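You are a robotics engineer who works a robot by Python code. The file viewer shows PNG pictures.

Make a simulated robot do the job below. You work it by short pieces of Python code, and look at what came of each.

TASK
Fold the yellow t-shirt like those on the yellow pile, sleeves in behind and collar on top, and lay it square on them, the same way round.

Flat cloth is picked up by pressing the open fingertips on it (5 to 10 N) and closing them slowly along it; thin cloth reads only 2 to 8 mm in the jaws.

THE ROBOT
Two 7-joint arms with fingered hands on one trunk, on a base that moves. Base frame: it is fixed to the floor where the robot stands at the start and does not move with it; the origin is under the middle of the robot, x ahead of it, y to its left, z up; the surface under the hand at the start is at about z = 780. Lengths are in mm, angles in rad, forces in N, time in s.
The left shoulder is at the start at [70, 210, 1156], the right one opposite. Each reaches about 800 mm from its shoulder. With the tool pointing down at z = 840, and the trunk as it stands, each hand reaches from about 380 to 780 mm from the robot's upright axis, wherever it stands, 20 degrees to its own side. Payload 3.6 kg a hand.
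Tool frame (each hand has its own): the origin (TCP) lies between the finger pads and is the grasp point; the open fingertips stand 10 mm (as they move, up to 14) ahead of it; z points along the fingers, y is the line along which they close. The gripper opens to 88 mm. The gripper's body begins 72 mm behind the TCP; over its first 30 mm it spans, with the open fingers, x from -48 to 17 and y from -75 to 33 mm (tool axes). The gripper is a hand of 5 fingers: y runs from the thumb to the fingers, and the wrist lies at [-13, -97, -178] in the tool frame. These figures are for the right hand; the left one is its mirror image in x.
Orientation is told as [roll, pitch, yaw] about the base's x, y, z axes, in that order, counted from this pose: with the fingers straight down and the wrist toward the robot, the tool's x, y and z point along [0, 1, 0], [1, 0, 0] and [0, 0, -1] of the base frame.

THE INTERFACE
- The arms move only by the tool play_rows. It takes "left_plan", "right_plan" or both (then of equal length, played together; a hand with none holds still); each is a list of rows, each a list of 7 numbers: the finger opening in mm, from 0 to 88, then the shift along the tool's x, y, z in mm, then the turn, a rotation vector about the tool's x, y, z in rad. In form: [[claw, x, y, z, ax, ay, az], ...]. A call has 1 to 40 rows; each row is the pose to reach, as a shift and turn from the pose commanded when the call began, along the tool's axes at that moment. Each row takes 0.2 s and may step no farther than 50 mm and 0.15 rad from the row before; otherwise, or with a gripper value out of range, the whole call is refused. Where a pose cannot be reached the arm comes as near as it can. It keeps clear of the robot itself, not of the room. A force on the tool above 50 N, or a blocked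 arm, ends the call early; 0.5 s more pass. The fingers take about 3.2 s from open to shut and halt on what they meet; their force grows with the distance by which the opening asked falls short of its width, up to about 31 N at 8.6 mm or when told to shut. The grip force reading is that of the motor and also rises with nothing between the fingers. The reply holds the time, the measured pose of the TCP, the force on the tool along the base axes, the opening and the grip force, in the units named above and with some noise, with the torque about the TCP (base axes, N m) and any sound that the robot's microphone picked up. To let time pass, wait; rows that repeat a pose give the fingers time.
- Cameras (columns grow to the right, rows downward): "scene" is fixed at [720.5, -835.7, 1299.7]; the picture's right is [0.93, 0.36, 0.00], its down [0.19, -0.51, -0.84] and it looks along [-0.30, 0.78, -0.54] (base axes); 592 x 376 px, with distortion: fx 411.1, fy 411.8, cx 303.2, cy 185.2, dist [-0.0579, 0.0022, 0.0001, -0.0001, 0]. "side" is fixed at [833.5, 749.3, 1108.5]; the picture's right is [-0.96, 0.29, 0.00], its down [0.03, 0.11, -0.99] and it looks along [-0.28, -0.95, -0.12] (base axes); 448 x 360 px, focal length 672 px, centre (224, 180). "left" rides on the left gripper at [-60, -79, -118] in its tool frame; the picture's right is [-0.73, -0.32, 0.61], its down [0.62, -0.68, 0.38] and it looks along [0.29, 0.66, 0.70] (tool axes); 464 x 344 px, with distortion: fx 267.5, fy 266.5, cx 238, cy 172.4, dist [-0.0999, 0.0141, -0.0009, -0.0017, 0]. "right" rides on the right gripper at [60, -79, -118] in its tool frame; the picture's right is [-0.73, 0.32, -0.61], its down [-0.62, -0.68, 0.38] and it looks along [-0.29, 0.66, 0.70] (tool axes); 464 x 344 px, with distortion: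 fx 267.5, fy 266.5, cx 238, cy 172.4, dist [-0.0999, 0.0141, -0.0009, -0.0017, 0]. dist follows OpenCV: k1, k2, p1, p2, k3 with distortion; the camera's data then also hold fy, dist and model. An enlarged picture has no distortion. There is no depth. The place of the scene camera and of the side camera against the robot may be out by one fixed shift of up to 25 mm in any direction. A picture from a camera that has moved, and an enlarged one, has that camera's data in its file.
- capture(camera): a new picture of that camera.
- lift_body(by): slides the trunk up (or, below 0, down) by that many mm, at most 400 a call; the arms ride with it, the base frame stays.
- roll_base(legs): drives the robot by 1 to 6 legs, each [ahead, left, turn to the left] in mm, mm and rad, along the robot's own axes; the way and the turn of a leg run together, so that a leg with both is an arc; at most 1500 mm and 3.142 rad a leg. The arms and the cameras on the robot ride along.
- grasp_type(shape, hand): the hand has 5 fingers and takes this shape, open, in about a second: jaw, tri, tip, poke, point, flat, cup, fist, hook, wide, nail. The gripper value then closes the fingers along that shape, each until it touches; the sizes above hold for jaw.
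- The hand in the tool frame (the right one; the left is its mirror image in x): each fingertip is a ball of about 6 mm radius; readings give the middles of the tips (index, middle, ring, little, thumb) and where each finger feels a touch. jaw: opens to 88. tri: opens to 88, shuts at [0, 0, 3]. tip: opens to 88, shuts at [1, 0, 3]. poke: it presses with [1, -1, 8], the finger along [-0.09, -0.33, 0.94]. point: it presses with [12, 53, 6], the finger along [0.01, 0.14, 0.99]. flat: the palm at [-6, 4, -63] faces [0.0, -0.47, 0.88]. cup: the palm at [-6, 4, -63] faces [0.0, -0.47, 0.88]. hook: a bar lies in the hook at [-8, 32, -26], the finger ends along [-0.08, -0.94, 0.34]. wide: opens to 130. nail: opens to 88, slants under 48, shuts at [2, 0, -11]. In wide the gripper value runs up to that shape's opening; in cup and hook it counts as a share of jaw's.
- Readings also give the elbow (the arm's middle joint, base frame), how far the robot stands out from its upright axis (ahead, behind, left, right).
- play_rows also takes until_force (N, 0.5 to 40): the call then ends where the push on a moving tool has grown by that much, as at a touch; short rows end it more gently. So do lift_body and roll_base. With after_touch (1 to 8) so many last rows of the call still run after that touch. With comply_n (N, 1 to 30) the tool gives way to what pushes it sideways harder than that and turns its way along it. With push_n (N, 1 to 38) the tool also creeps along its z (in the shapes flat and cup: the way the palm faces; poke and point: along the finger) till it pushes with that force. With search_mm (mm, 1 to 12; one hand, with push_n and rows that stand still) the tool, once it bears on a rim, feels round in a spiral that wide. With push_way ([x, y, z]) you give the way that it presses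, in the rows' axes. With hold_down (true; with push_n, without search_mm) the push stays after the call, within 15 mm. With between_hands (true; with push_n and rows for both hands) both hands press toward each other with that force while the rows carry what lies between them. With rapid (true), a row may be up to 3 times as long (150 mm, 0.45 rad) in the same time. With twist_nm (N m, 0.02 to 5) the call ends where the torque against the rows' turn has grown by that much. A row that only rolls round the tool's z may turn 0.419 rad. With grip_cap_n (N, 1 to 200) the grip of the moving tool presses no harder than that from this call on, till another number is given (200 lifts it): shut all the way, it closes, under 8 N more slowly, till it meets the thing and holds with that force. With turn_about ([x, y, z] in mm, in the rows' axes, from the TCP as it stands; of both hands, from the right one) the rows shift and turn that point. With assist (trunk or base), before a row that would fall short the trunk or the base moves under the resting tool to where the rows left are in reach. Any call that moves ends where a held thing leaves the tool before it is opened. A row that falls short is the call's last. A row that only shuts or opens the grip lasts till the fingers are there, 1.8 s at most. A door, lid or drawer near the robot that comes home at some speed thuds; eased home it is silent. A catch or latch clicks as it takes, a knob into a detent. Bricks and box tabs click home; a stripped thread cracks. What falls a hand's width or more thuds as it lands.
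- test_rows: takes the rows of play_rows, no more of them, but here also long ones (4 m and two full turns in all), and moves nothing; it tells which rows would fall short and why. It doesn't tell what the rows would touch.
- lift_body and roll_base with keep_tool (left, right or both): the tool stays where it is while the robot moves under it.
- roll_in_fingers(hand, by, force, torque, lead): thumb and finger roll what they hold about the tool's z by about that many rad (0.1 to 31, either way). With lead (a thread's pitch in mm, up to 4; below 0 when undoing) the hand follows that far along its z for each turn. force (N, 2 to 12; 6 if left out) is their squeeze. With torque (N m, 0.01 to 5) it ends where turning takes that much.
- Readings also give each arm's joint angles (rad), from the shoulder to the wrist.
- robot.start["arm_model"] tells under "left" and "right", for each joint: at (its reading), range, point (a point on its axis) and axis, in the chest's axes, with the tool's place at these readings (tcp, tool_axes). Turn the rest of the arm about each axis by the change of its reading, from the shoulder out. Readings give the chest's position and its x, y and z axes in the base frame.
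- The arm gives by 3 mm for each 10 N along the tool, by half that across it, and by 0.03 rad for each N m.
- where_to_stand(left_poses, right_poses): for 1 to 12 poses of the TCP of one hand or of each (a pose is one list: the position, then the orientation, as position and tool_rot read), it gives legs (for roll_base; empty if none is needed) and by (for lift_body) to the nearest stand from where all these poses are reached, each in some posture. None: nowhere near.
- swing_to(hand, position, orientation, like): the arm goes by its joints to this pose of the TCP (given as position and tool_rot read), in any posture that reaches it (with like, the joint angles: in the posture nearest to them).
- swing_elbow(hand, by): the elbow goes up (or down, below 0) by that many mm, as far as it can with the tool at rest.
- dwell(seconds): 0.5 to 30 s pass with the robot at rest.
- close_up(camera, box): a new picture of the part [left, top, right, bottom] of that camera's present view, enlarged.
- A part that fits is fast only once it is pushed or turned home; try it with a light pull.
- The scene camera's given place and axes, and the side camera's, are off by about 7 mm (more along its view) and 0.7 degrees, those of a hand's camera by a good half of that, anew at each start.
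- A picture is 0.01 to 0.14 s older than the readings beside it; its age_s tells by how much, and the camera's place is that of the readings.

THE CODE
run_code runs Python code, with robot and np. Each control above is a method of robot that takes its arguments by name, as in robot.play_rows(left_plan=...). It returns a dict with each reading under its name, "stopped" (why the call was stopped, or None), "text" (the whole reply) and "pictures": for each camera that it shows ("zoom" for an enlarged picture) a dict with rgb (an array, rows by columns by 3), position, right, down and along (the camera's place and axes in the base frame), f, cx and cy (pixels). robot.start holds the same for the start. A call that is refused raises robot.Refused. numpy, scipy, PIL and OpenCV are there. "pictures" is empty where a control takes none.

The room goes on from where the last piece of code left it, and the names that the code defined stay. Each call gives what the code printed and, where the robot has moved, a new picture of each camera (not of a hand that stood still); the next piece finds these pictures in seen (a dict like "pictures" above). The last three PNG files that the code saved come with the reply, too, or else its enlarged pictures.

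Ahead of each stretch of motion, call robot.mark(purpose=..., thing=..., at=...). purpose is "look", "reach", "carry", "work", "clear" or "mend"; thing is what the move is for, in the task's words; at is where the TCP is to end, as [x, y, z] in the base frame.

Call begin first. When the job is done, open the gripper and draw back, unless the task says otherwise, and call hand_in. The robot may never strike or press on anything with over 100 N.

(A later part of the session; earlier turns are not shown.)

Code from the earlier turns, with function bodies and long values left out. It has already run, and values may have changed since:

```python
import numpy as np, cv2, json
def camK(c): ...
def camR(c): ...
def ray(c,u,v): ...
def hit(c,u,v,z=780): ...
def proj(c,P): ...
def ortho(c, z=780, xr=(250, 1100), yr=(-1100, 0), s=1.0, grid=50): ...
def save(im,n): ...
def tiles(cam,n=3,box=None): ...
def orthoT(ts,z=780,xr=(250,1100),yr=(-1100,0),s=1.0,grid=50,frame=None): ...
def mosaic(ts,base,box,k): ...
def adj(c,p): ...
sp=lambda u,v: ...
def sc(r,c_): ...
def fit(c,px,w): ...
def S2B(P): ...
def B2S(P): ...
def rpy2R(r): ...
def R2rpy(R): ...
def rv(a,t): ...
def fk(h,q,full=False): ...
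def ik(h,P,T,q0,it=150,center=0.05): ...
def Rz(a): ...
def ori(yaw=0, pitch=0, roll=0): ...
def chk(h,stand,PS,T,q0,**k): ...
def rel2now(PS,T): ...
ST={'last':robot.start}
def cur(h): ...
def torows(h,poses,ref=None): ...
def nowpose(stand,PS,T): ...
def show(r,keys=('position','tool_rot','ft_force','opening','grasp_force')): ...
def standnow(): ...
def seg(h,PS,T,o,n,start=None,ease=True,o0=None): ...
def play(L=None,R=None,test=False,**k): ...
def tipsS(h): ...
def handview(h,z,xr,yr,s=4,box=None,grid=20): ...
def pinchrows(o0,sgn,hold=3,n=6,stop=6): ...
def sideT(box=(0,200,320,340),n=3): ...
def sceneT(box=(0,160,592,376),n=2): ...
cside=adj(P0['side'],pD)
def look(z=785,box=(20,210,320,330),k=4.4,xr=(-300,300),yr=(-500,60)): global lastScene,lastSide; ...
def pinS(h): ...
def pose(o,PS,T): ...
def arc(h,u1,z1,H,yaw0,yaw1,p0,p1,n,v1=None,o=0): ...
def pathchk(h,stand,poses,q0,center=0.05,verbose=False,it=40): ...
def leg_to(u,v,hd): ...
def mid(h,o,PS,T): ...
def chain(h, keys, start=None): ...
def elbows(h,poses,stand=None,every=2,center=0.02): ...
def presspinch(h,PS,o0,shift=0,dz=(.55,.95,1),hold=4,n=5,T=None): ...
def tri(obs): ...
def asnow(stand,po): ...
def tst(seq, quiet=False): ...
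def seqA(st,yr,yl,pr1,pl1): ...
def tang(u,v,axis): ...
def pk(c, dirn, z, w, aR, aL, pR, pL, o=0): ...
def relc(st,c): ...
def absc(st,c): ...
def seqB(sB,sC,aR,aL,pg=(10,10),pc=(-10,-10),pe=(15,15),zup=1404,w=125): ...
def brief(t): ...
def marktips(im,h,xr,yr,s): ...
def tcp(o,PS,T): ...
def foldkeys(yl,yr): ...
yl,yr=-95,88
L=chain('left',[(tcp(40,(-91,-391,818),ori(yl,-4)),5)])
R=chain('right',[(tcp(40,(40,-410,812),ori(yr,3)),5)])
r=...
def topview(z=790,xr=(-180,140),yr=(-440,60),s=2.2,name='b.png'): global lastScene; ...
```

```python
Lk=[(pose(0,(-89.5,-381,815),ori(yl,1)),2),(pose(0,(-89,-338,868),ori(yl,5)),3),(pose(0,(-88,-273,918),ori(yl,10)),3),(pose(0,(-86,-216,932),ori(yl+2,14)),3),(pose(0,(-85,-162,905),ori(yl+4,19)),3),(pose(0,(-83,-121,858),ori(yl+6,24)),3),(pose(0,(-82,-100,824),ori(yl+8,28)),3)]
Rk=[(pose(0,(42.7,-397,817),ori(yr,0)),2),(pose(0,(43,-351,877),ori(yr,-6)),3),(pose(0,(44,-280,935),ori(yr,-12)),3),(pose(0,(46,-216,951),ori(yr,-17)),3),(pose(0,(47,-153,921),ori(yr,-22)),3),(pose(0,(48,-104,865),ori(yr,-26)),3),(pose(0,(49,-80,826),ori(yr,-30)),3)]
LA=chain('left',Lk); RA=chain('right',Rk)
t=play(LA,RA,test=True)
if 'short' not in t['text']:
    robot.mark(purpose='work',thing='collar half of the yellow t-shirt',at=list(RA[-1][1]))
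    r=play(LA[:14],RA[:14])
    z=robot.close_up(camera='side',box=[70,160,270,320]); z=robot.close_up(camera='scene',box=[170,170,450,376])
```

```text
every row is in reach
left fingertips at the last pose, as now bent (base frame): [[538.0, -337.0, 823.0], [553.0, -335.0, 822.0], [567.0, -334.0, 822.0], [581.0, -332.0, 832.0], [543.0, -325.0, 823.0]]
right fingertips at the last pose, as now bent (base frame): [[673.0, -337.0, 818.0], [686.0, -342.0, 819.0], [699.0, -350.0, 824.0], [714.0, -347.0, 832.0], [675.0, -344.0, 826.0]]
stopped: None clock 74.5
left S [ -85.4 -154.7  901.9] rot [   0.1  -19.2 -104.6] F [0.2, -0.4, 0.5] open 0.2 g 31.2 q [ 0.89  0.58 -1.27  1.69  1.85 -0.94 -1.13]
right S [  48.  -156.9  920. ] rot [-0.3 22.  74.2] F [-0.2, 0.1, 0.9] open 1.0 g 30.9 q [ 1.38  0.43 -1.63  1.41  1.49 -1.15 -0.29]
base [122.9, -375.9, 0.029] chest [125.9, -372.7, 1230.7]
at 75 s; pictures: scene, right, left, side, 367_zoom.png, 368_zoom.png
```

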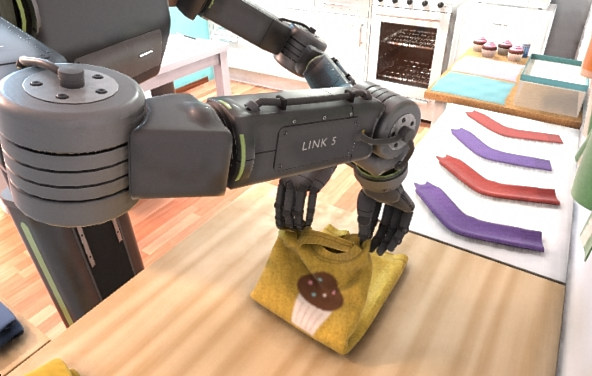

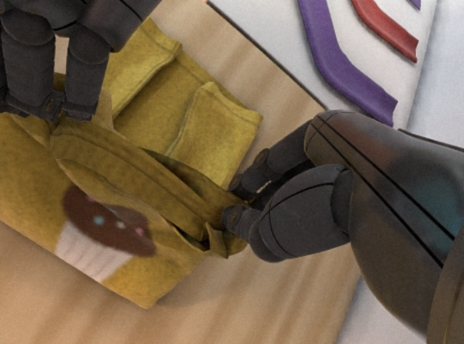

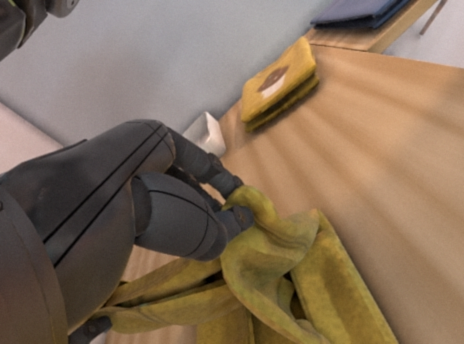

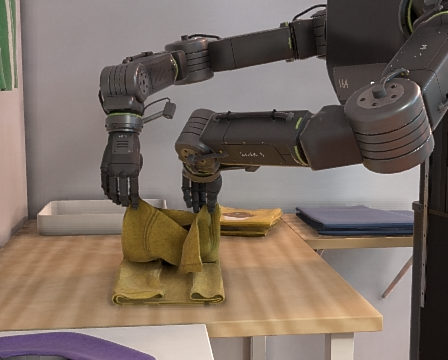

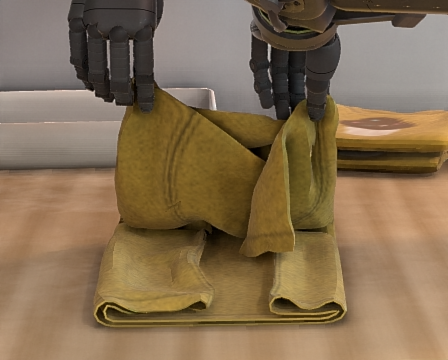

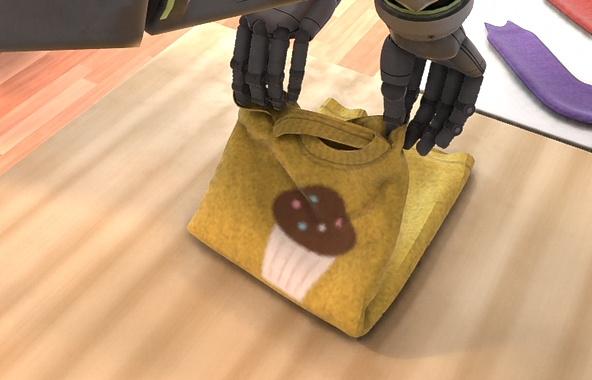

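```python
r=play(LA[14:],RA[14:])
z=robot.close_up(camera='side',box=[90,220,240,330]); z=robot.close_up(camera='scene',box=[230,200,450,376])
save(z['pictures']['zoom']['rgb'],'a.png')
save(robot.close_up(camera='side',box=[95,230,235,320])['pictures']['zoom']['rgb'],'c.png')
im=topview(805,yr=(-300,60),s=2.5)
```

```text
stopped: None clock 77.3
left S [-81.3 -94.8 823.8] rot [  -0.1  -27.5 -100.7] F [-0.5, 0.5, 1.0] open 0.0 g 31.1 q [ 0.68  0.6  -1.15  1.4   2.09 -1.01 -1.6 ]
right S [ 49.1 -82.6 830.1] rot [ 0.  30.3 74.6] F [-0.2, 0.1, 1.1] open 1.0 g 31.3 q [ 1.24 -0.03 -1.68  0.75  1.46 -1.16 -0.46]
base [122.9, -375.9, 0.029] chest [125.8, -371.8, 1229.7]
at 77 s; pictures: scene, right, left, side, a.png, c.png, b.png
```

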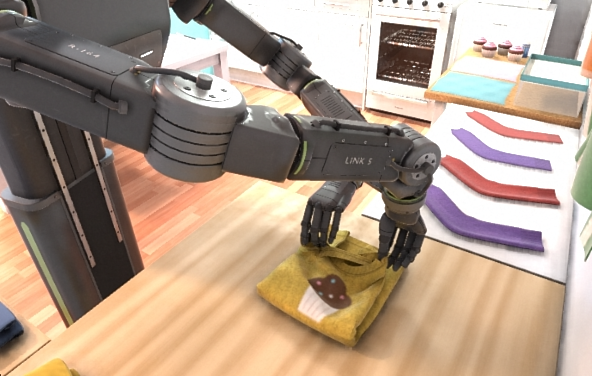

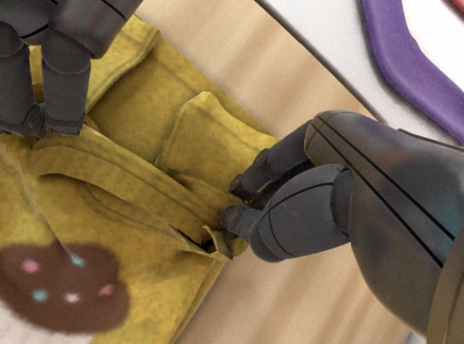

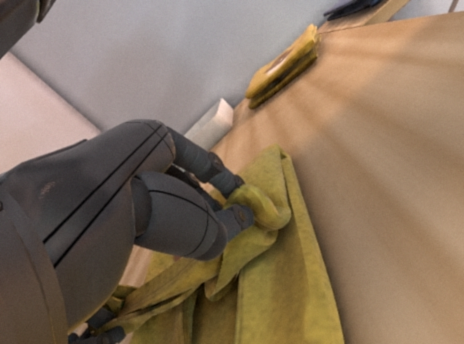

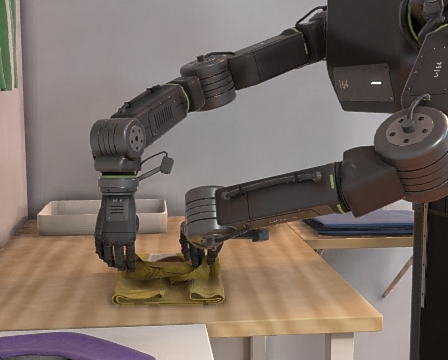

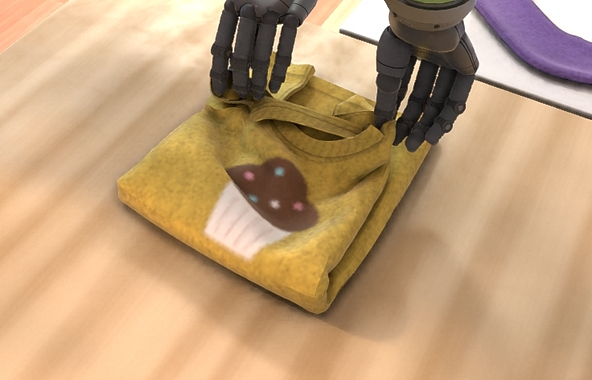

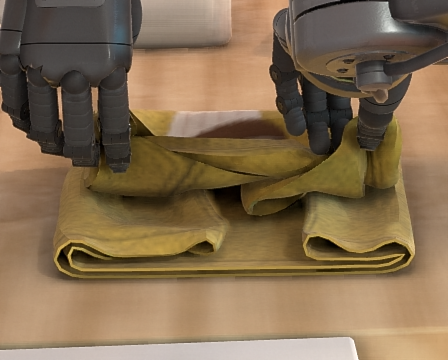

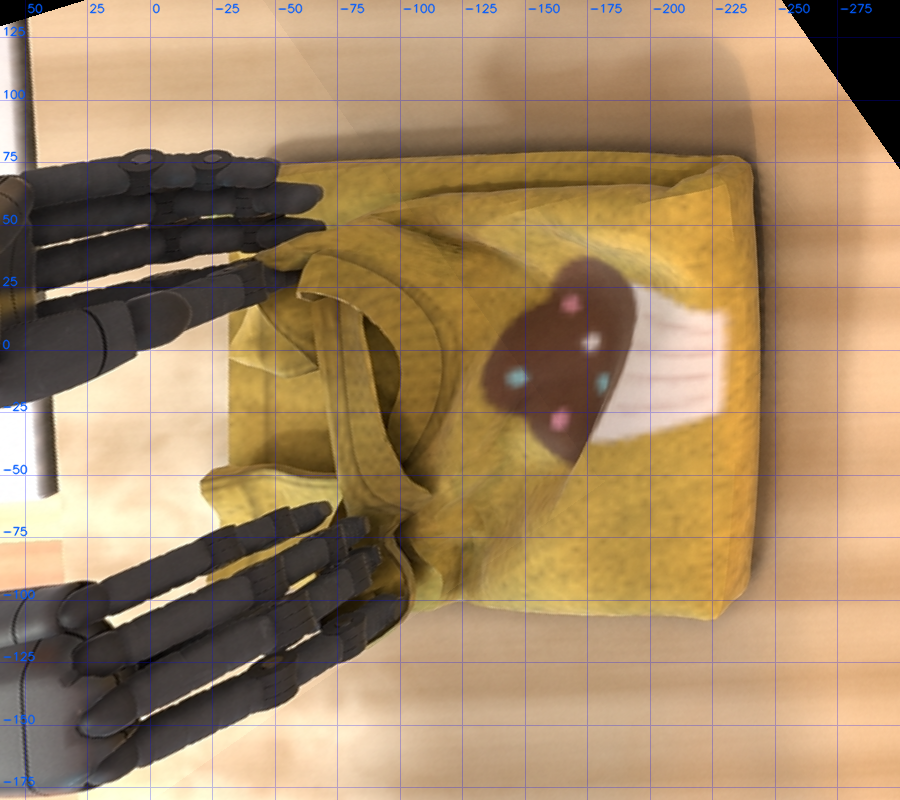

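```python
L=chain('left',[(pose(0,(-82,-73,823),ori(-87,28)),2),(pose(15,(-82,-72,825),ori(-87,22)),2),(pose(28,(-81,-70,820),ori(-87,8)),2),(pose(30,(-80,-38,817),ori(-87,2)),2),(pose(30,(-79,8,816),ori(-87,0)),3),(pose(34,(-90,22,865),ori(-78,0)),3)])
R=chain('right',[(pose(0,(50,-53,826),ori(86,-26)),2),(pose(15,(50,-52,828),ori(84,-15)),2),(pose(28,(48,-50,824),ori(82,0)),2),(pose(30,(46,-18,821),ori(80,10)),2),(pose(30,(46,28,820),ori(78,14)),3),(pose(34,(50,30,870),ori(78,12)),3)])
t=play(L,R,test=True)
if 'short' not in t['text']:
    robot.mark(purpose='work',thing='collar half of the yellow t-shirt',at=list(R[1][1]))
    r=play(L,R)
    save(robot.close_up(camera='scene',box=[230,200,450,376])['pictures']['zoom']['rgb'],'a.png')
    save(robot.close_up(camera='side',box=[95,230,235,320])['pictures']['zoom']['rgb'],'c.png')
    im=topview(805,yr=(-300,60),s=2.5)
```

```text
every row is in reach
left fingertips at the last pose, as now bent (base frame): [[557.0, -218.0, 862.0], [576.0, -210.0, 865.0], [588.0, -206.0, 867.0], [601.0, -210.0, 877.0], [562.0, -208.0, 869.0]]
right fingertips at the last pose, as now bent (base frame): [[700.0, -228.0, 870.0], [711.0, -241.0, 870.0], [722.0, -250.0, 871.0], [733.0, -256.0, 882.0], [699.0, -240.0, 873.0]]
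stopped: None clock 80.8
left S [-91.8  26.8 866.8] rot [  0.1  -0.1 -91.6] F [0.9, -0.3, -0.7] open 33.1 g 0.1 q [ 0.94  0.91 -1.31  1.72  1.72 -0.99 -1.05]
right S [ 48.9  24.7 871. ] rot [  0.4 -12.   64. ] F [0.1, -0.3, -0.9] open 32.2 g 0.1 q [ 1.12  0.14 -1.51  1.08  1.37 -0.52 -0.25]
base [122.9, -375.9, 0.029] chest [125.9, -371.5, 1230.4]
at 81 s; pictures: scene, right, left, side, a.png, c.png, b.png
```

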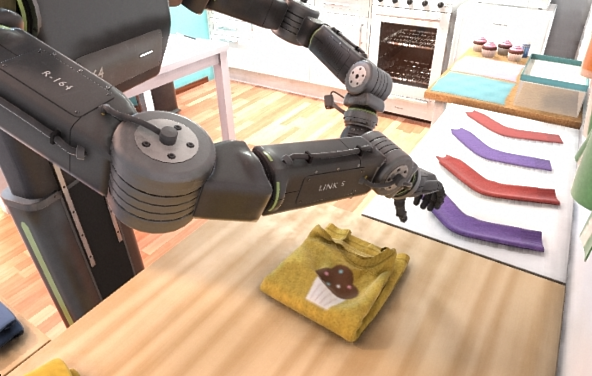

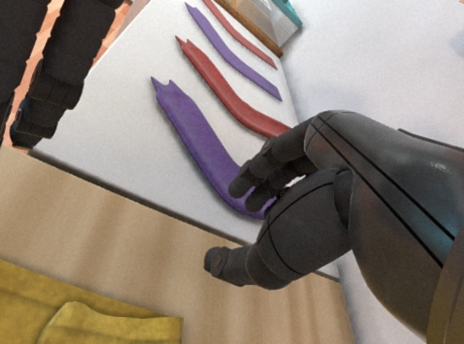

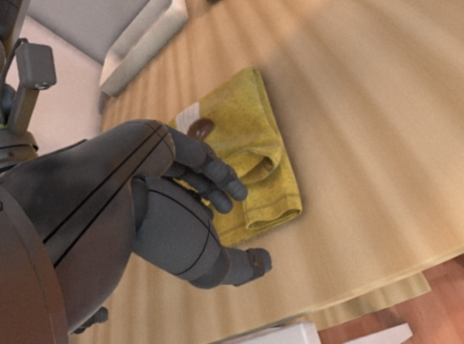

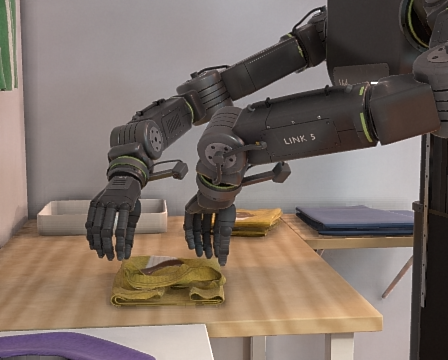

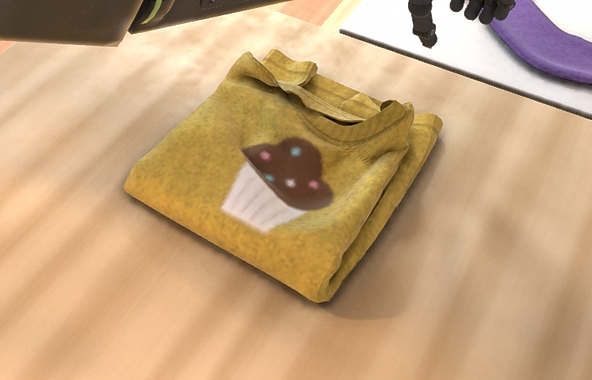

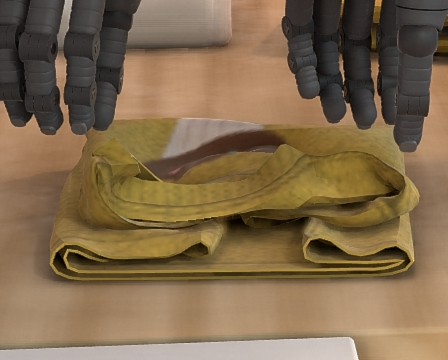

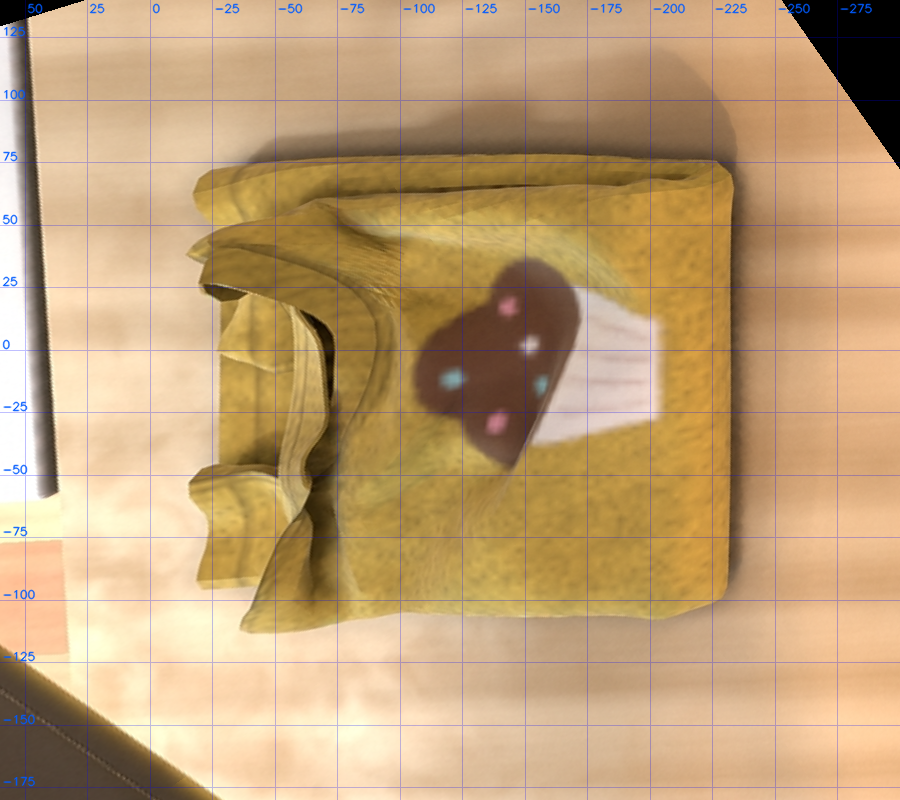

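```python
zs=robot.close_up(camera='scene',box=[305,215,415,285])['pictures']['zoom']
zd=robot.close_up(camera='side',box=[105,245,230,315])['pictures']['zoom']
zl=robot.close_up(camera='left',box=[190,110,330,250])['pictures']['zoom']
save(cv2.resize(zs['rgb'],None,fx=1.7,fy=1.7,interpolation=cv2.INTER_CUBIC),'a.png'); save(cv2.resize(zd['rgb'],None,fx=2.2,fy=2.2,interpolation=cv2.INTER_CUBIC),'b.png'); save(cv2.resize(zl['rgb'],None,fx=1.7,fy=1.7,interpolation=cv2.INTER_CUBIC),'c.png')
```

```text
at 81 s; pictures: a.png, b.png, c.png
```

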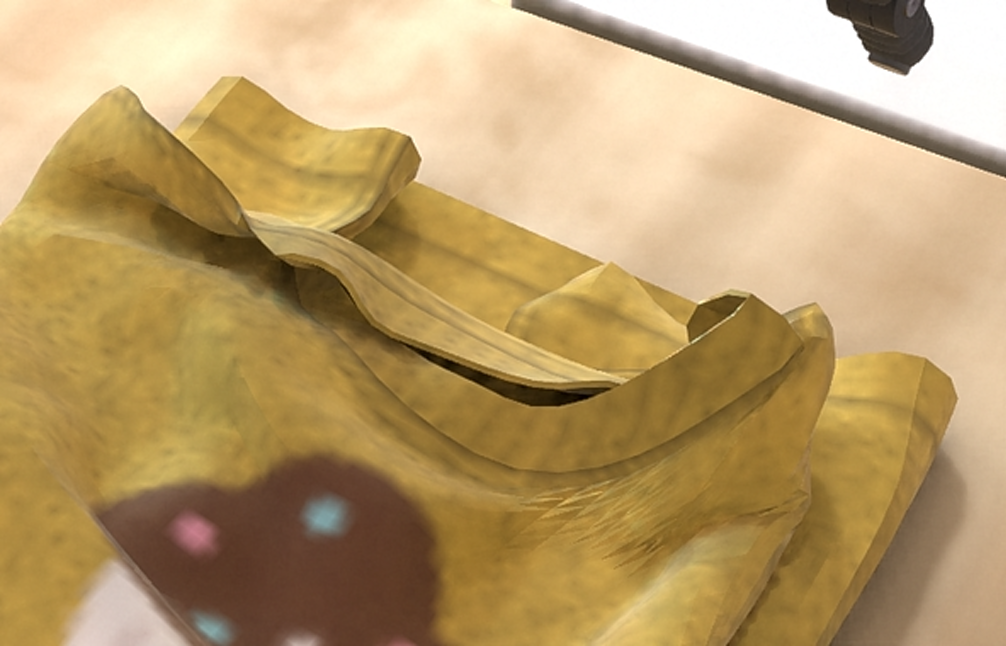

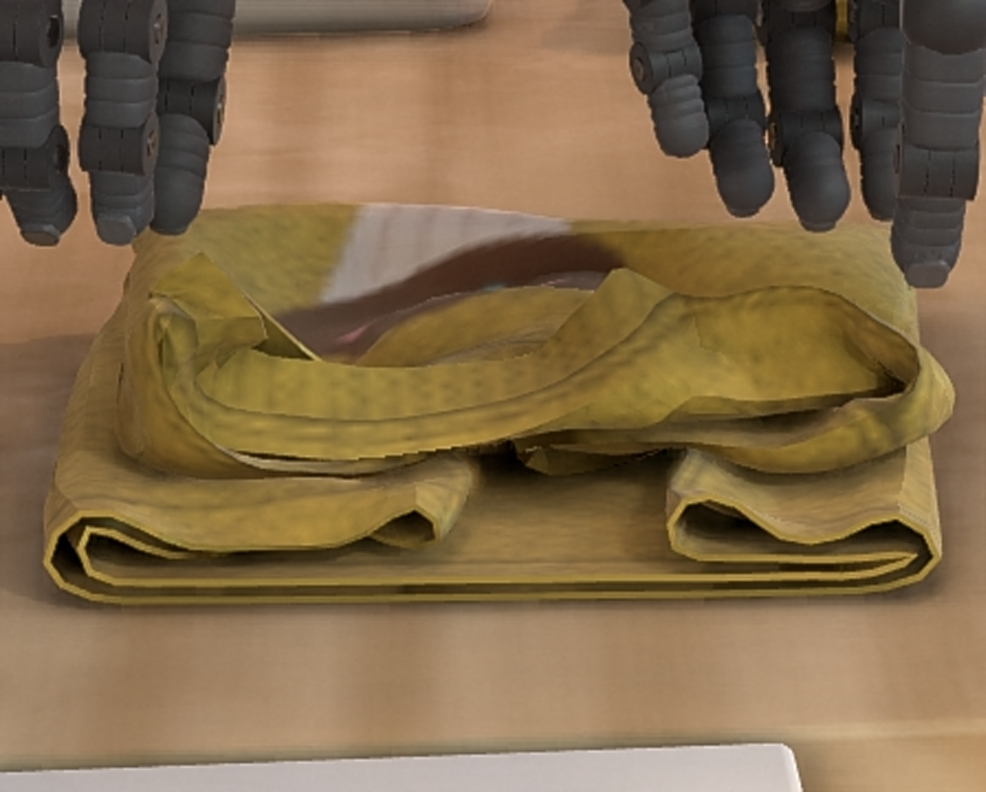

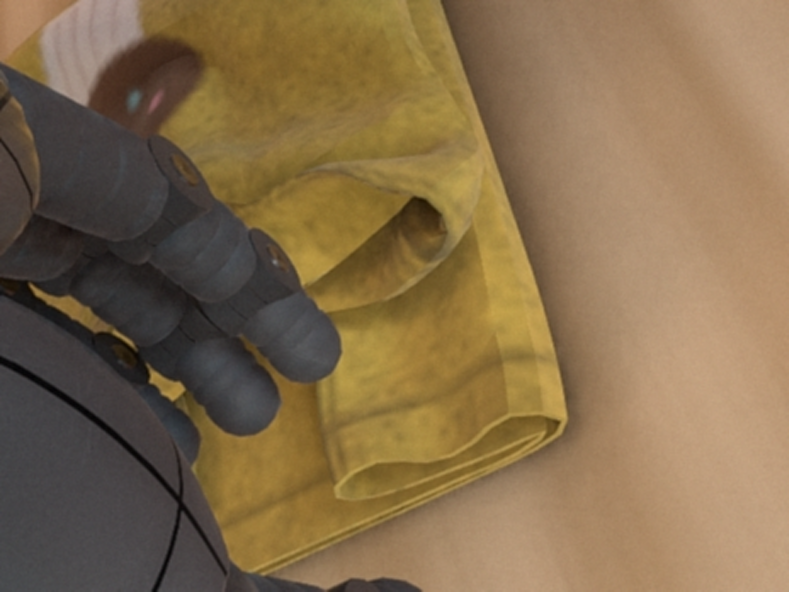

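```python
L=chain('left',[(mid('left',62,(-42,-102,850),ori(-85,-10)),6),(mid('left',62,(-40,-104,820),ori(-85,-10)),2),(mid('left',62,(-40,-76,809),ori(-85,-10)),2),(mid('left',62,(-40,-45,803),ori(-85,-10)),2),(mid('left',62,(-40,-8,802),ori(-85,-10)),3),(mid('left',62,(-44,4,815),ori(-82,-9)),1),(mid('left',60,(-70,-10,870),ori(-68,-5)),3)])
R=chain('right',[(tcp(40,(85,-140,895),ori(95,8)),6),(tcp(56,(85,-235,885),ori(122,8)),13)])
t=play(L,R,test=True)
if 'short' not in t['text']:
    robot.mark(purpose='mend',thing='curled collar of the yellow t-shirt',at=list(L[14][1]))
    r=play(L,R)
    save(robot.close_up(camera='scene',box=[230,200,450,376])['pictures']['zoom']['rgb'],'a.png')
    save(robot.close_up(camera='side',box=[95,230,235,320])['pictures']['zoom']['rgb'],'c.png')
    im=topview(805,yr=(-300,60),s=2.5)
```

```text
every row is in reach
left fingertips at the last pose, as now bent (base frame): [[561.0, -236.0, 871.0], [575.0, -234.0, 870.0], [589.0, -233.0, 874.0], [602.0, -233.0, 884.0], [560.0, -189.0, 875.0]]
right fingertips at the last pose, as now bent (base frame): [[662.0, -482.0, 886.0], [677.0, -477.0, 885.0], [689.0, -473.0, 888.0], [701.0, -469.0, 899.0], [682.0, -523.0, 879.0]]
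stopped: None clock 85.8
left S [-91.9  19.1 876.3] rot [  0.    4.7 -81.7] F [0.4, 0.4, 0.0] open 61.0 g 0.1 q [ 0.99  0.92 -1.37  1.83  1.52 -0.94 -0.69]
right S [  85.  -235.6  885.2] rot [ -0.2  -7.9 108.2] F [0.5, -0.7, -0.2] open 55.4 g 0.1 q [ 1.13  0.56 -1.35  0.99  2.07 -1.32 -1.63]
base [122.9, -375.9, 0.031] chest [125.8, -372.6, 1230.2]
at 86 s; pictures: scene, right, left, side, a.png, c.png, b.png
```

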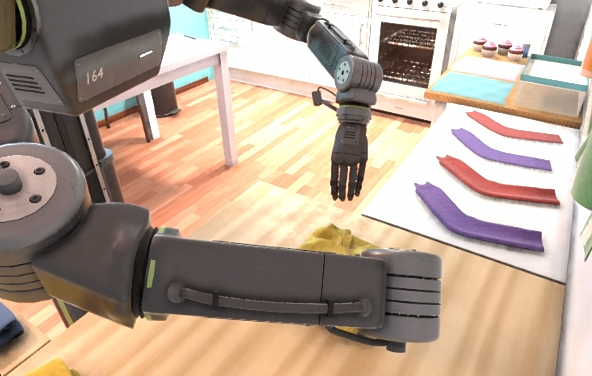

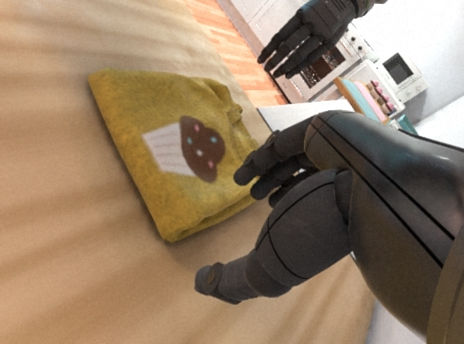

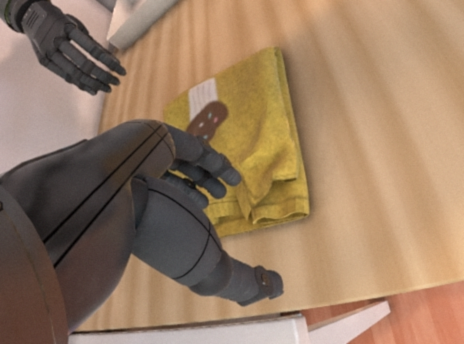

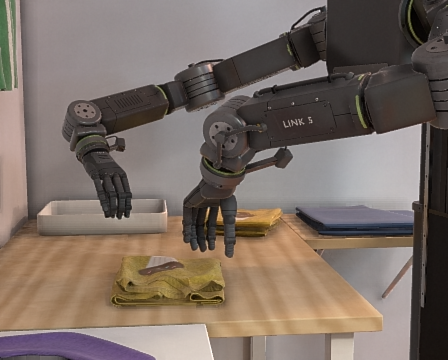

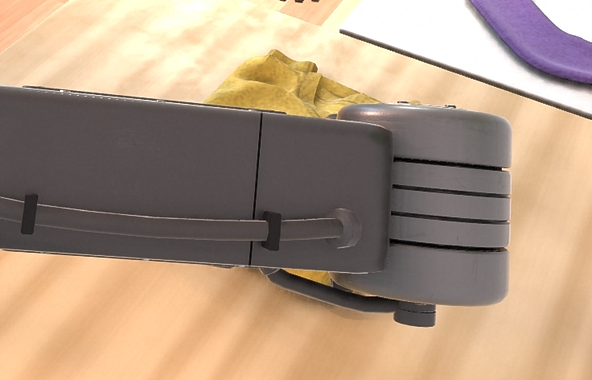

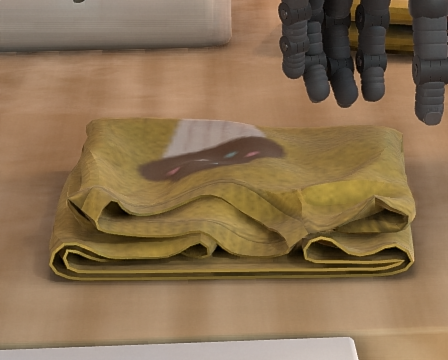

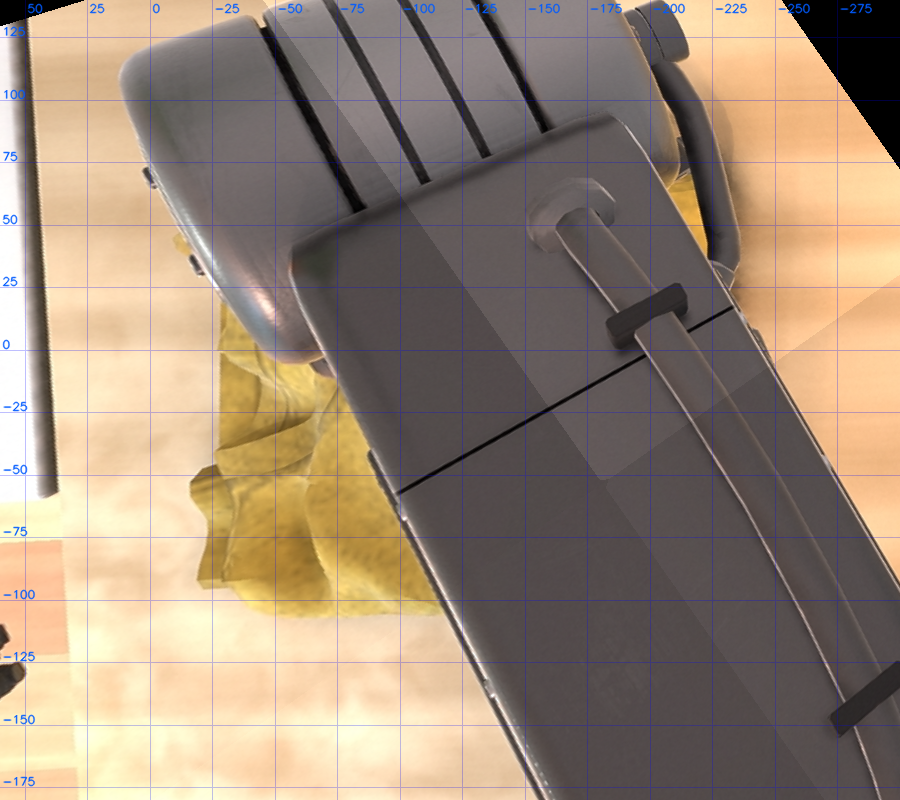

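```python
TR6=tiles('right',2,(70,40,300,270)); TL6=tiles('left',2,(140,30,340,250)); C6=dict(seen)
xr,yr_=(-150,120),(-280,30)
save(np.hstack([orthoT(TR6,797,xr=xr,yr=yr_,s=2.3,frame=S2B,grid=25),orthoT(TL6,797,xr=xr,yr=yr_,s=2.3,frame=S2B,grid=25)]),'e.png')
z=robot.close_up(camera='right',box=[60,50,290,260]); save(cv2.resize(z['pictures']['zoom']['rgb'],None,fx=2,fy=2,interpolation=cv2.INTER_CUBIC),'a.png')
z=robot.close_up(camera='left',box=[150,35,340,245]); save(cv2.resize(z['pictures']['zoom']['rgb'],None,fx=2,fy=2,interpolation=cv2.INTER_CUBIC),'b.png')
print(B2S(tri([(seen['right'],90,76),(seen['left'],277,48)])),B2S(tri([(seen['right'],170,239),(cside,95+92/3.2,230+(122-36)/3.2)])))
```

```text
[-106.14 -212.19  787.17] [  71.97 -224.94  805.62]
at 86 s; pictures: e.png, a.png, b.png
```

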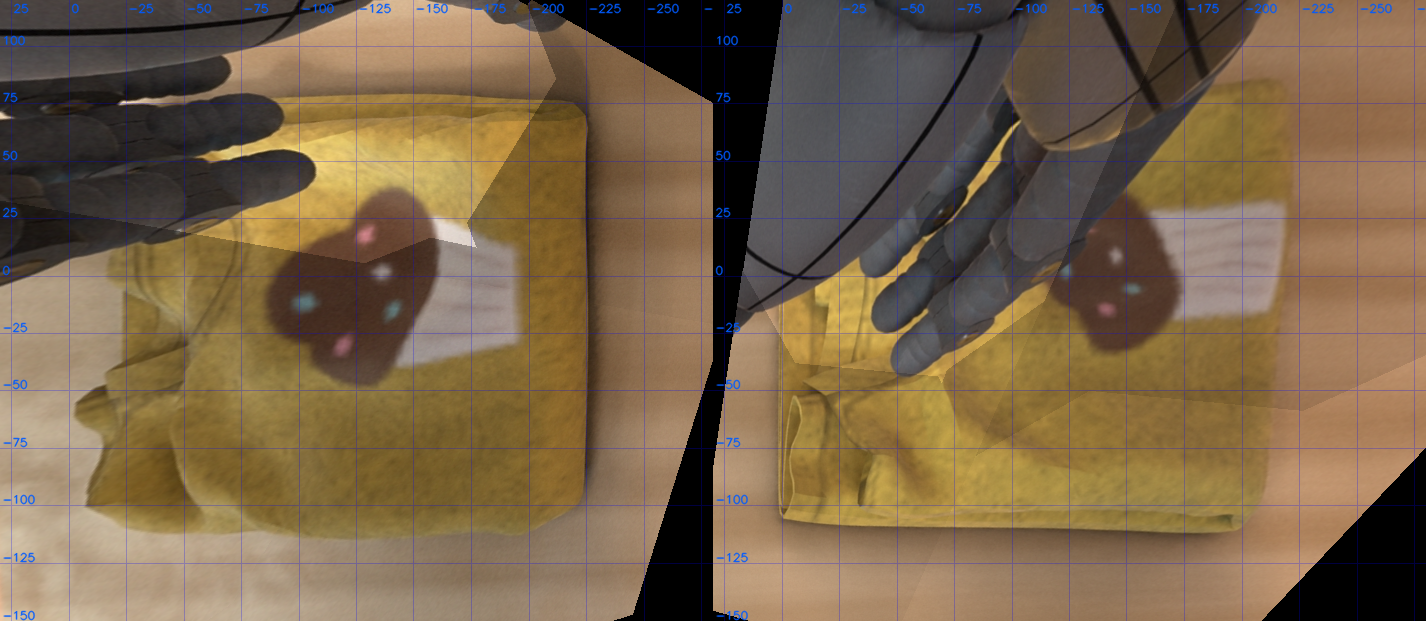

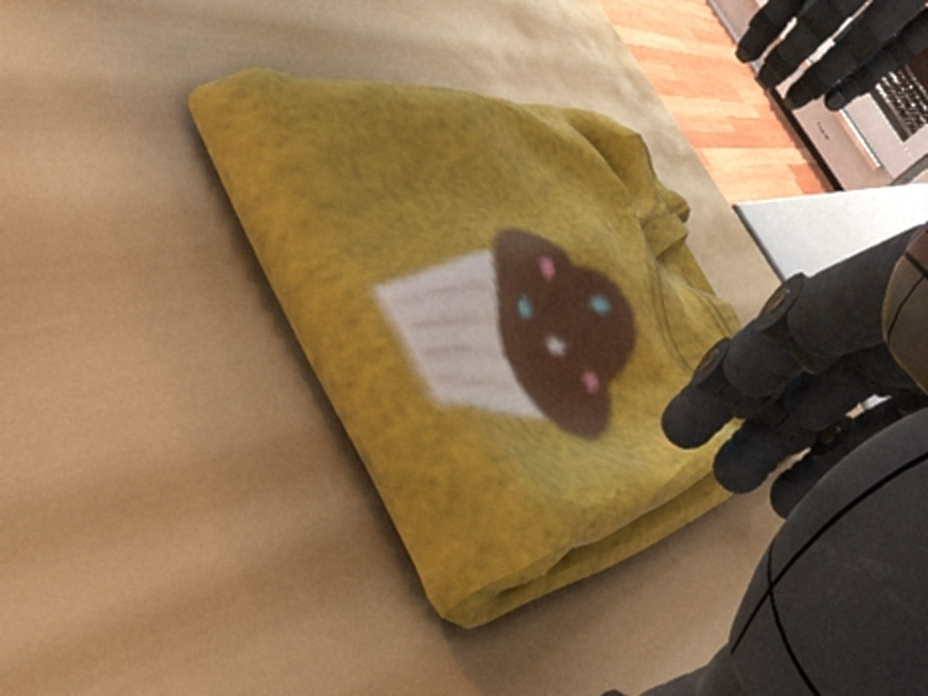

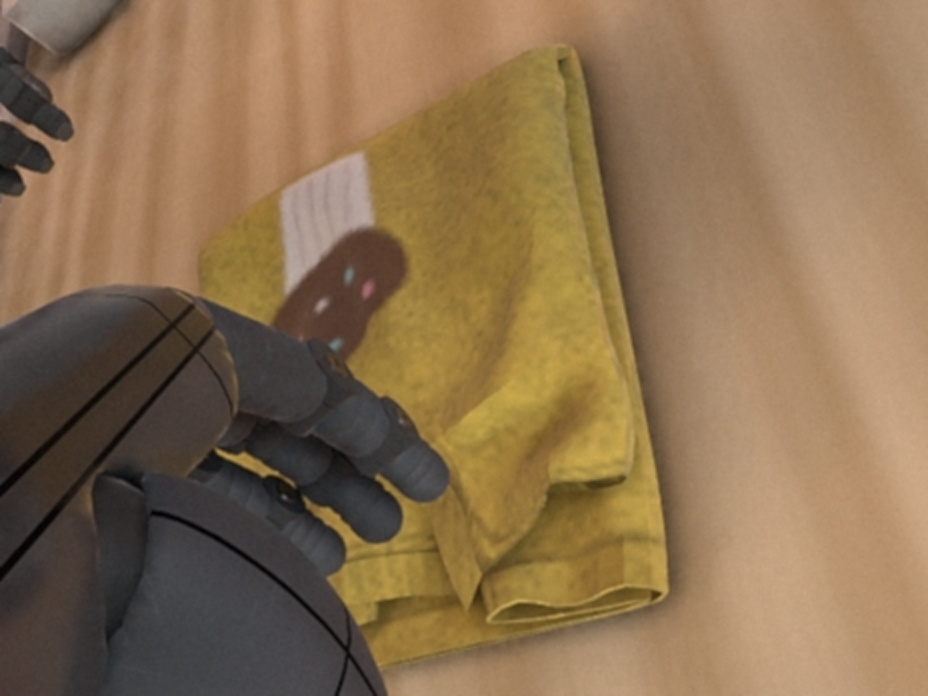

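```python
PIN=np.array([0,5,2.])
def pk2(c,dirn,z,aR,aL,pR=0,pL=0,rR=0,rL=0,w=126,o=0):
    rr=np.array([np.sin(np.radians(dirn)),-np.cos(np.radians(dirn))]); c=np.array(c,float)
    return pose(o,(*(c-rr*w/2),z),ori(dirn-aL,pL,-rL)),pose(o,(*(c+rr*w/2),z),ori(dirn+aR,pR,rR))
PF=np.array([-152,-509.]); PD=-105; pd=np.array([np.cos(np.radians(PD)),np.sin(np.radians(PD))])
def seqC(sC,aR=40,aL=50,hang=(30,35,0,0,15,15),start=(40,35,10,15,0,0),end=(45,45,8,12,0,0),cl=(-14,-130),mid_=195):
    sB=standnow(); s=[]
    s.append((sB,tcp(42,(-120,-110,880),ori(-20,0)),tcp(42,(75,-225,870),ori(125,8))))
    s.append((sB,tcp(42,(-88,-212,840),ori(90-aL,10)),tcp(42,(59,-211,840),ori(90+aR,10))))
    s.append((sB,tcp(42,(-88,-212,795),ori(90-aL,10)),tcp(42,(59,-211,795),ori(90+aR,10))))
    s.append((sB,*pk2((-14,-201),90,798,aR,aL,10,10)))
    s.append((sB,*pk2((-14,-160),90,900,*((np.array(hang)+[aR,aL,10,10,0,0])/2))))
    s.append((sB,*pk2(cl,90,1040,*hang)))
    c1=PF+pd*160; a=relc(sB,cl); b=relc(sC,c1); d0=90-sB[2]; d1=PD-sC[2]
    for k in (.2,.4,.6,.8,1):
        s.append((sC,*pk2(absc(sC,a+(b-a)*k),sC[2]+d0+(d1-d0)*k,1055,*(np.array(hang)*(1-k)+np.array(start)*k))))
    s.append((sC,*pk2(PF+pd*mid_,PD,1015,*start)))
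    s.append((sC,*pk2(PF+pd*110,PD,925,*((np.array(start)+end)/2))))
    s.append((sC,*pk2(PF+pd*18,PD,838,*end)))
    s.append((sC,*pk2(PF-pd*15,PD,860,*end,w=170)))
    return s
for sC in [(-510,-215,-58,1230),(-525,-195,-58,1230),(-540,-170,-62,1230),(-525,-195,-50,1230),(-525,-195,-68,1230)]:
    for hang in [(30,35,0,0,15,15),(40,45,-5,-5,0,0)]:
        print(sC,hang,brief(tst(seqC(sC,hang=hang),True)))
```

```text
(-510, -215, -58, 1230) (30, 35, 0, 0, 15, 15) left[2, 3, 4] joint 2, 6 at its end (1 9.0mm 0.07
(-510, -215, -58, 1230) (40, 45, -5, -5, 0, 0) left[2, 3, 4] joint 2, 6 at its end (1 9.0mm 0.07
(-525, -195, -58, 1230) (30, 35, 0, 0, 15, 15) left[2, 3, 4] joint 2, 6 at its end (1 9.0mm 0.07
(-525, -195, -58, 1230) (40, 45, -5, -5, 0, 0) left[2, 3, 4] joint 2, 6 at its end (1 9.0mm 0.07
(-540, -170, -62, 1230) (30, 35, 0, 0, 15, 15) left[2, 3, 4] joint 2, 6 at its end (1 9.0mm 0.07
(-540, -170, -62, 1230) (40, 45, -5, -5, 0, 0) left[2, 3, 4] joint 2, 6 at its end (1 9.0mm 0.07
(-525, -195, -50, 1230) (30, 35, 0, 0, 15, 15) left[2, 3, 4] joint 2, 6 at its end (1 9.0mm 0.07
(-525, -195, -50, 1230) (40, 45, -5, -5, 0, 0) left[2, 3, 4] joint 2, 6 at its end (1 9.0mm 0.07
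(-525, -195, -68, 1230) (30, 35, 0, 0, 15, 15) left[2, 3, 4] joint 2, 6 at its end (1 9.0mm 0.07 | right[10] joint 3 at its end (1 is 33.0mm 0.349
(-525, -195, -68, 1230) (40, 45, -5, -5, 0, 0) left[2, 3, 4] joint 2, 6 at its end (1 9.0mm 0.07
at 86 s; pictures: scene, side
```

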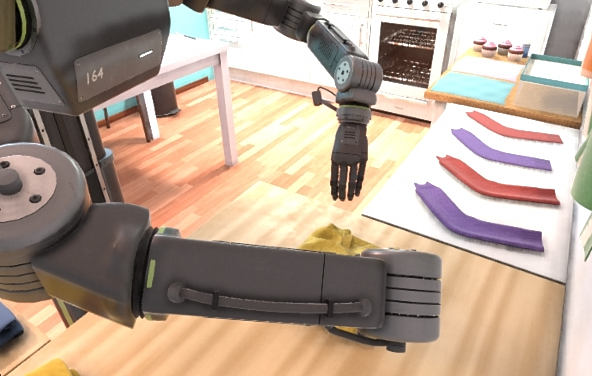

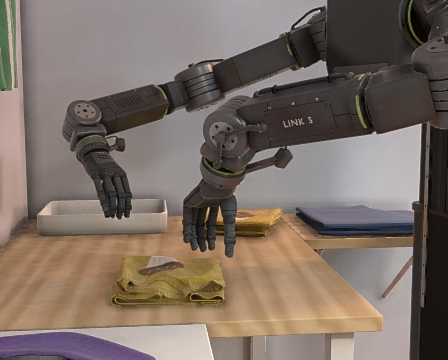

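```python
for aL in (55,58,62):
    print(aL,brief(tst(seqC((-525,-195,-56,1230),aL=aL,hang=(35,42,-3,-3,8,8),end=(42,50,8,12,0,0)),True)))
s=seqC((-525,-195,-56,1230),aL=58,hang=(35,42,-3,-3,8,8),end=(42,50,8,12,0,0))
for h,i in(('left',1),('right',2)):
    q=np.array(ST['last'][h+'_joint angles'])
    for row in s:
        st=row[0]; o,P,T=row[i]
        q,e,er,el=chk(h,st,B2S(P),T,q,it=60,center=0.02); print(h,B2S(P).round(),q,round(e,1),el.round(),'rel',relc(st,el).round())
```

```text
55 left[2, 3] joint 2, 6 at its end (1 5.0mm 0.035
58 every row is in reach
62 every row is in reach
left [-120. -110.  880.] [ 0.75  0.68 -1.36  2.22  0.39 -1.24  0.88] 0.0 [-341.  195. 1047.] rel [248. 382.]
left [ -88. -212.  840.] [ 1.62 -0.39 -2.41  1.73  0.96 -1.4   2.7 ] 4.1 [-167.  -74. 1223.] rel [344.  77.]
left [ -88. -212.  795.] [ 1.46 -0.39 -2.47  1.6   0.87 -1.4   2.68] 3.7 [-172.  -74. 1177.] rel [340.  79.]
left [ -81. -204.  799.] [ 1.48 -0.39 -2.48  1.61  0.88 -1.4   2.69] 0.4 [-171.  -73. 1182.] rel [341.  79.]
left [ -81. -163.  902.] [ 1.77 -0.14 -2.27  1.95  1.02 -1.4   2.71] 0.0 [-165.    0. 1272.] rel [366. 148.]
left [ -80. -133. 1042.] [ 2.16  0.11 -2.1   2.13  1.39 -1.31  2.6 ] 0.0 [-218.   61. 1389.] rel [331. 221.]
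left [-253. -547. 1057.] [ 2.16  0.35 -2.14  2.21  1.14 -1.16  2.17] 0.0 [-100. -297. 1382.] rel [322. 295.]
left [-210. -567. 1057.] [ 2.06  0.6  -2.13  2.16  0.97 -0.91  1.62] 0.0 [ -49. -249. 1342.] rel [311. 364.]
left [-173. -597. 1056.] [ 1.99  0.7  -2.14  1.94  1.21 -0.53  0.88] 0.0 [ -32. -227. 1318.] rel [303. 391.]
left [-145. -636. 1056.] [ 1.69  0.7  -1.8   1.58  1.97 -0.61 -0.38] 0.0 [ -24. -241. 1253.] rel [319. 390.]
left [-128. -676. 1056.] [ 1.45  0.46 -1.43  1.01  2.22 -1.1  -1.13] 0.0 [ -59. -307. 1200.] rel [353. 323.]
left [-138. -710. 1016.] [ 1.37  0.28 -1.34  0.73  2.16 -1.14 -1.24] 0.0 [ -97. -347. 1177.] rel [366. 270.]
left [-115. -629.  926.] [ 1.17  0.48 -1.3   0.94  2.12 -1.16 -1.42] 0.0 [ -66. -287. 1127.] rel [333. 329.]
left [ -91. -540.  839.] [ 0.99  0.61 -1.28  0.98  2.11 -1.22 -1.68] 0.0 [ -57. -235. 1090.] rel [295. 366.]
left [ -61. -514.  861.] [ 1.    0.71 -1.26  1.04  2.13 -1.28 -1.69] 0.0 [ -42. -212. 1103.] rel [284. 391.]
right [  75. -225.  870.] [ 1.12  0.51 -1.38  0.93  2.08 -1.33 -1.7 ] 0.0 [ -78. -474. 1114.] rel [ 324. -332.]
right [  59. -211.  840.] [ 1.08  0.42 -1.39  0.81  2.1  -1.37 -1.83] 0.0 [ -81. -448. 1099.] rel [ 328. -306.]
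right [  59. -211.  795.] [ 1.03  0.28 -1.37  0.53  2.09 -1.4  -1.99] 0.0 [ -90. -409. 1081.] rel [ 330. -266.]
right [  52. -205.  799.] [ 1.02  0.32 -1.37  0.64  2.08 -1.37 -1.93] 0.0 [ -90. -421. 1080.] rel [ 327. -278.]
right [  52. -164.  902.] [ 1.23  0.39 -1.46  0.99  2.04 -1.34 -1.49] 0.0 [ -66. -435. 1135.] rel [ 347. -297.]
right [  52. -134. 1042.] [ 1.61  0.32 -1.7   1.05  2.27 -1.4  -1.22] 0.0 [ -51. -411. 1241.] rel [ 367. -279.]
right [-267. -678. 1057.] [ 1.63  0.54 -1.66  1.34  2.16 -1.12 -0.8 ] 0.0 [-615. -672. 1245.] rel [ 345. -341.]
right [-278. -680. 1057.] [ 1.68  0.71 -1.73  1.64  1.88 -0.82 -0.24] 0.0 [-666. -675. 1254.] rel [ 319. -385.]
right [-282. -672. 1057.] [ 1.78  0.75 -1.85  1.9   1.29 -0.74  0.66] 0.0 [-683. -672. 1273.] rel [ 307. -398.]
right [-275. -658. 1056.] [ 1.75  0.66 -1.81  2.04  0.88 -1.09  1.37] 0.0 [-653. -673. 1271.] rel [ 325. -373.]
right [-256. -642. 1056.] [ 1.96  0.34 -2.04  1.98  0.96 -1.34  1.95] 0.0 [-566. -643. 1331.] rel [ 349. -285.]
right [-266. -676. 1016.] [ 1.87  0.39 -2.09  1.93  0.83 -1.27  1.94] 0.0 [-578. -656. 1303.] rel [ 352. -301.]
right [-244. -594.  926.] [ 1.66  0.16 -2.14  1.89  0.7  -1.38  2.17] 0.0 [-508. -635. 1244.] rel [ 375. -232.]
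right [-220. -505.  839.] [ 1.48 -0.16 -2.27  1.69  0.68 -1.4   2.37] 0.0 [-436. -574. 1186.] rel [ 364. -138.]
right [-233. -468.  861.] [ 1.63 -0.3  -2.33  1.81  0.84 -1.4   2.54] 0.0 [-408. -544. 1229.] rel [355. -98.]
at 86 s; pictures: scene, side
```

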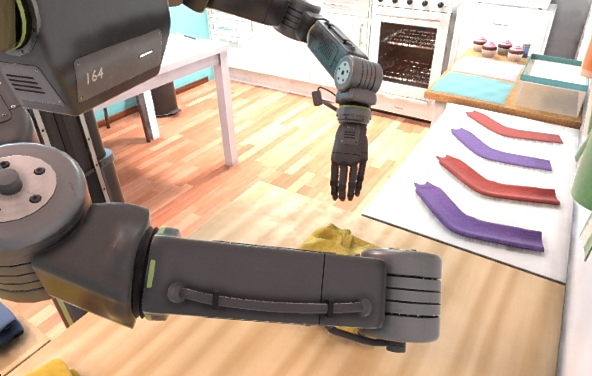

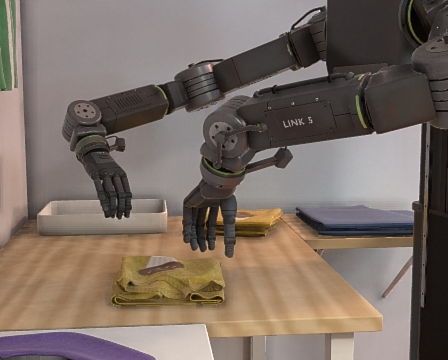

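```python
L=chain('left',[(tcp(52,(-112,-100,878),ori(-20,2)),6),(tcp(44,(-97,-198,852),ori(20,7)),6),(tcp(42,(-93,-205,826),ori(28,9)),3)])
R=chain('right',[(tcp(44,(64,-217,856),ori(128,9)),10),(tcp(42,(59,-211,828),ori(130,10)),5)])
t=play(L,R,test=True)
if 'short' not in t['text']:
    robot.mark(purpose='reach',thing='folded yellow t-shirt',at=list(S2B((59,-211,795))))
    r=play(L,R); print(B2S(r['left_elbow']),B2S(r['right_elbow']))
    save(handview('left',795,(-160,0),(-280,-120),s=4),'a.png')
    save(handview('right',795,(-30,130),(-280,-120),s=4),'b.png')
    print(tipsS('left'),tipsS('right'))
```

```text
every row is in reach
left fingertips at the last pose, as now bent (base frame): [[545.0, -426.0, 828.0], [542.0, -412.0, 827.0], [538.0, -399.0, 831.0], [534.0, -386.0, 842.0], [474.0, -439.0, 816.0]]
right fingertips at the last pose, as now bent (base frame): [[636.0, -445.0, 831.0], [649.0, -438.0, 830.0], [660.0, -432.0, 833.0], [672.0, -427.0, 844.0], [670.0, -502.0, 819.0]]
stopped: None clock 90.0
left S [ -93.  -205.   825.4] rot [ 0.5 -9.2 14.1] F [-0.2, 0.1, -0.6] open 43.2 g 0.1 q [ 1.58 -0.37 -2.44  1.76  0.87 -1.42  2.69]
right S [  59.6 -212.2  827.7] rot [  0.  -10.1 116.5] F [0.0, -0.4, -0.7] open 42.0 g 0.1 q [ 1.1   0.4  -1.46  0.78  2.16 -1.35 -1.87]
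base [122.9, -375.9, 0.029] chest [125.8, -374.3, 1229.9]
[-167.28  -68.41 1210.  ] [ -82.02 -444.92 1099.  ]
[[ -67.15 -196.36  825.96]
 [ -73.27 -184.79  826.79]
 [ -79.92 -171.91  827.95]
 [ -85.34 -160.98  839.96]
 [-117.03 -217.2   819.44]] [[  38.32 -195.26  829.6 ]
 [  49.28 -186.07  828.68]
 [  59.17 -176.39  831.5 ]
 [  69.33 -169.05  843.02]
 [  76.99 -233.06  819.32]]
at 90 s; pictures: scene, right, left, side, a.png, b.png
```

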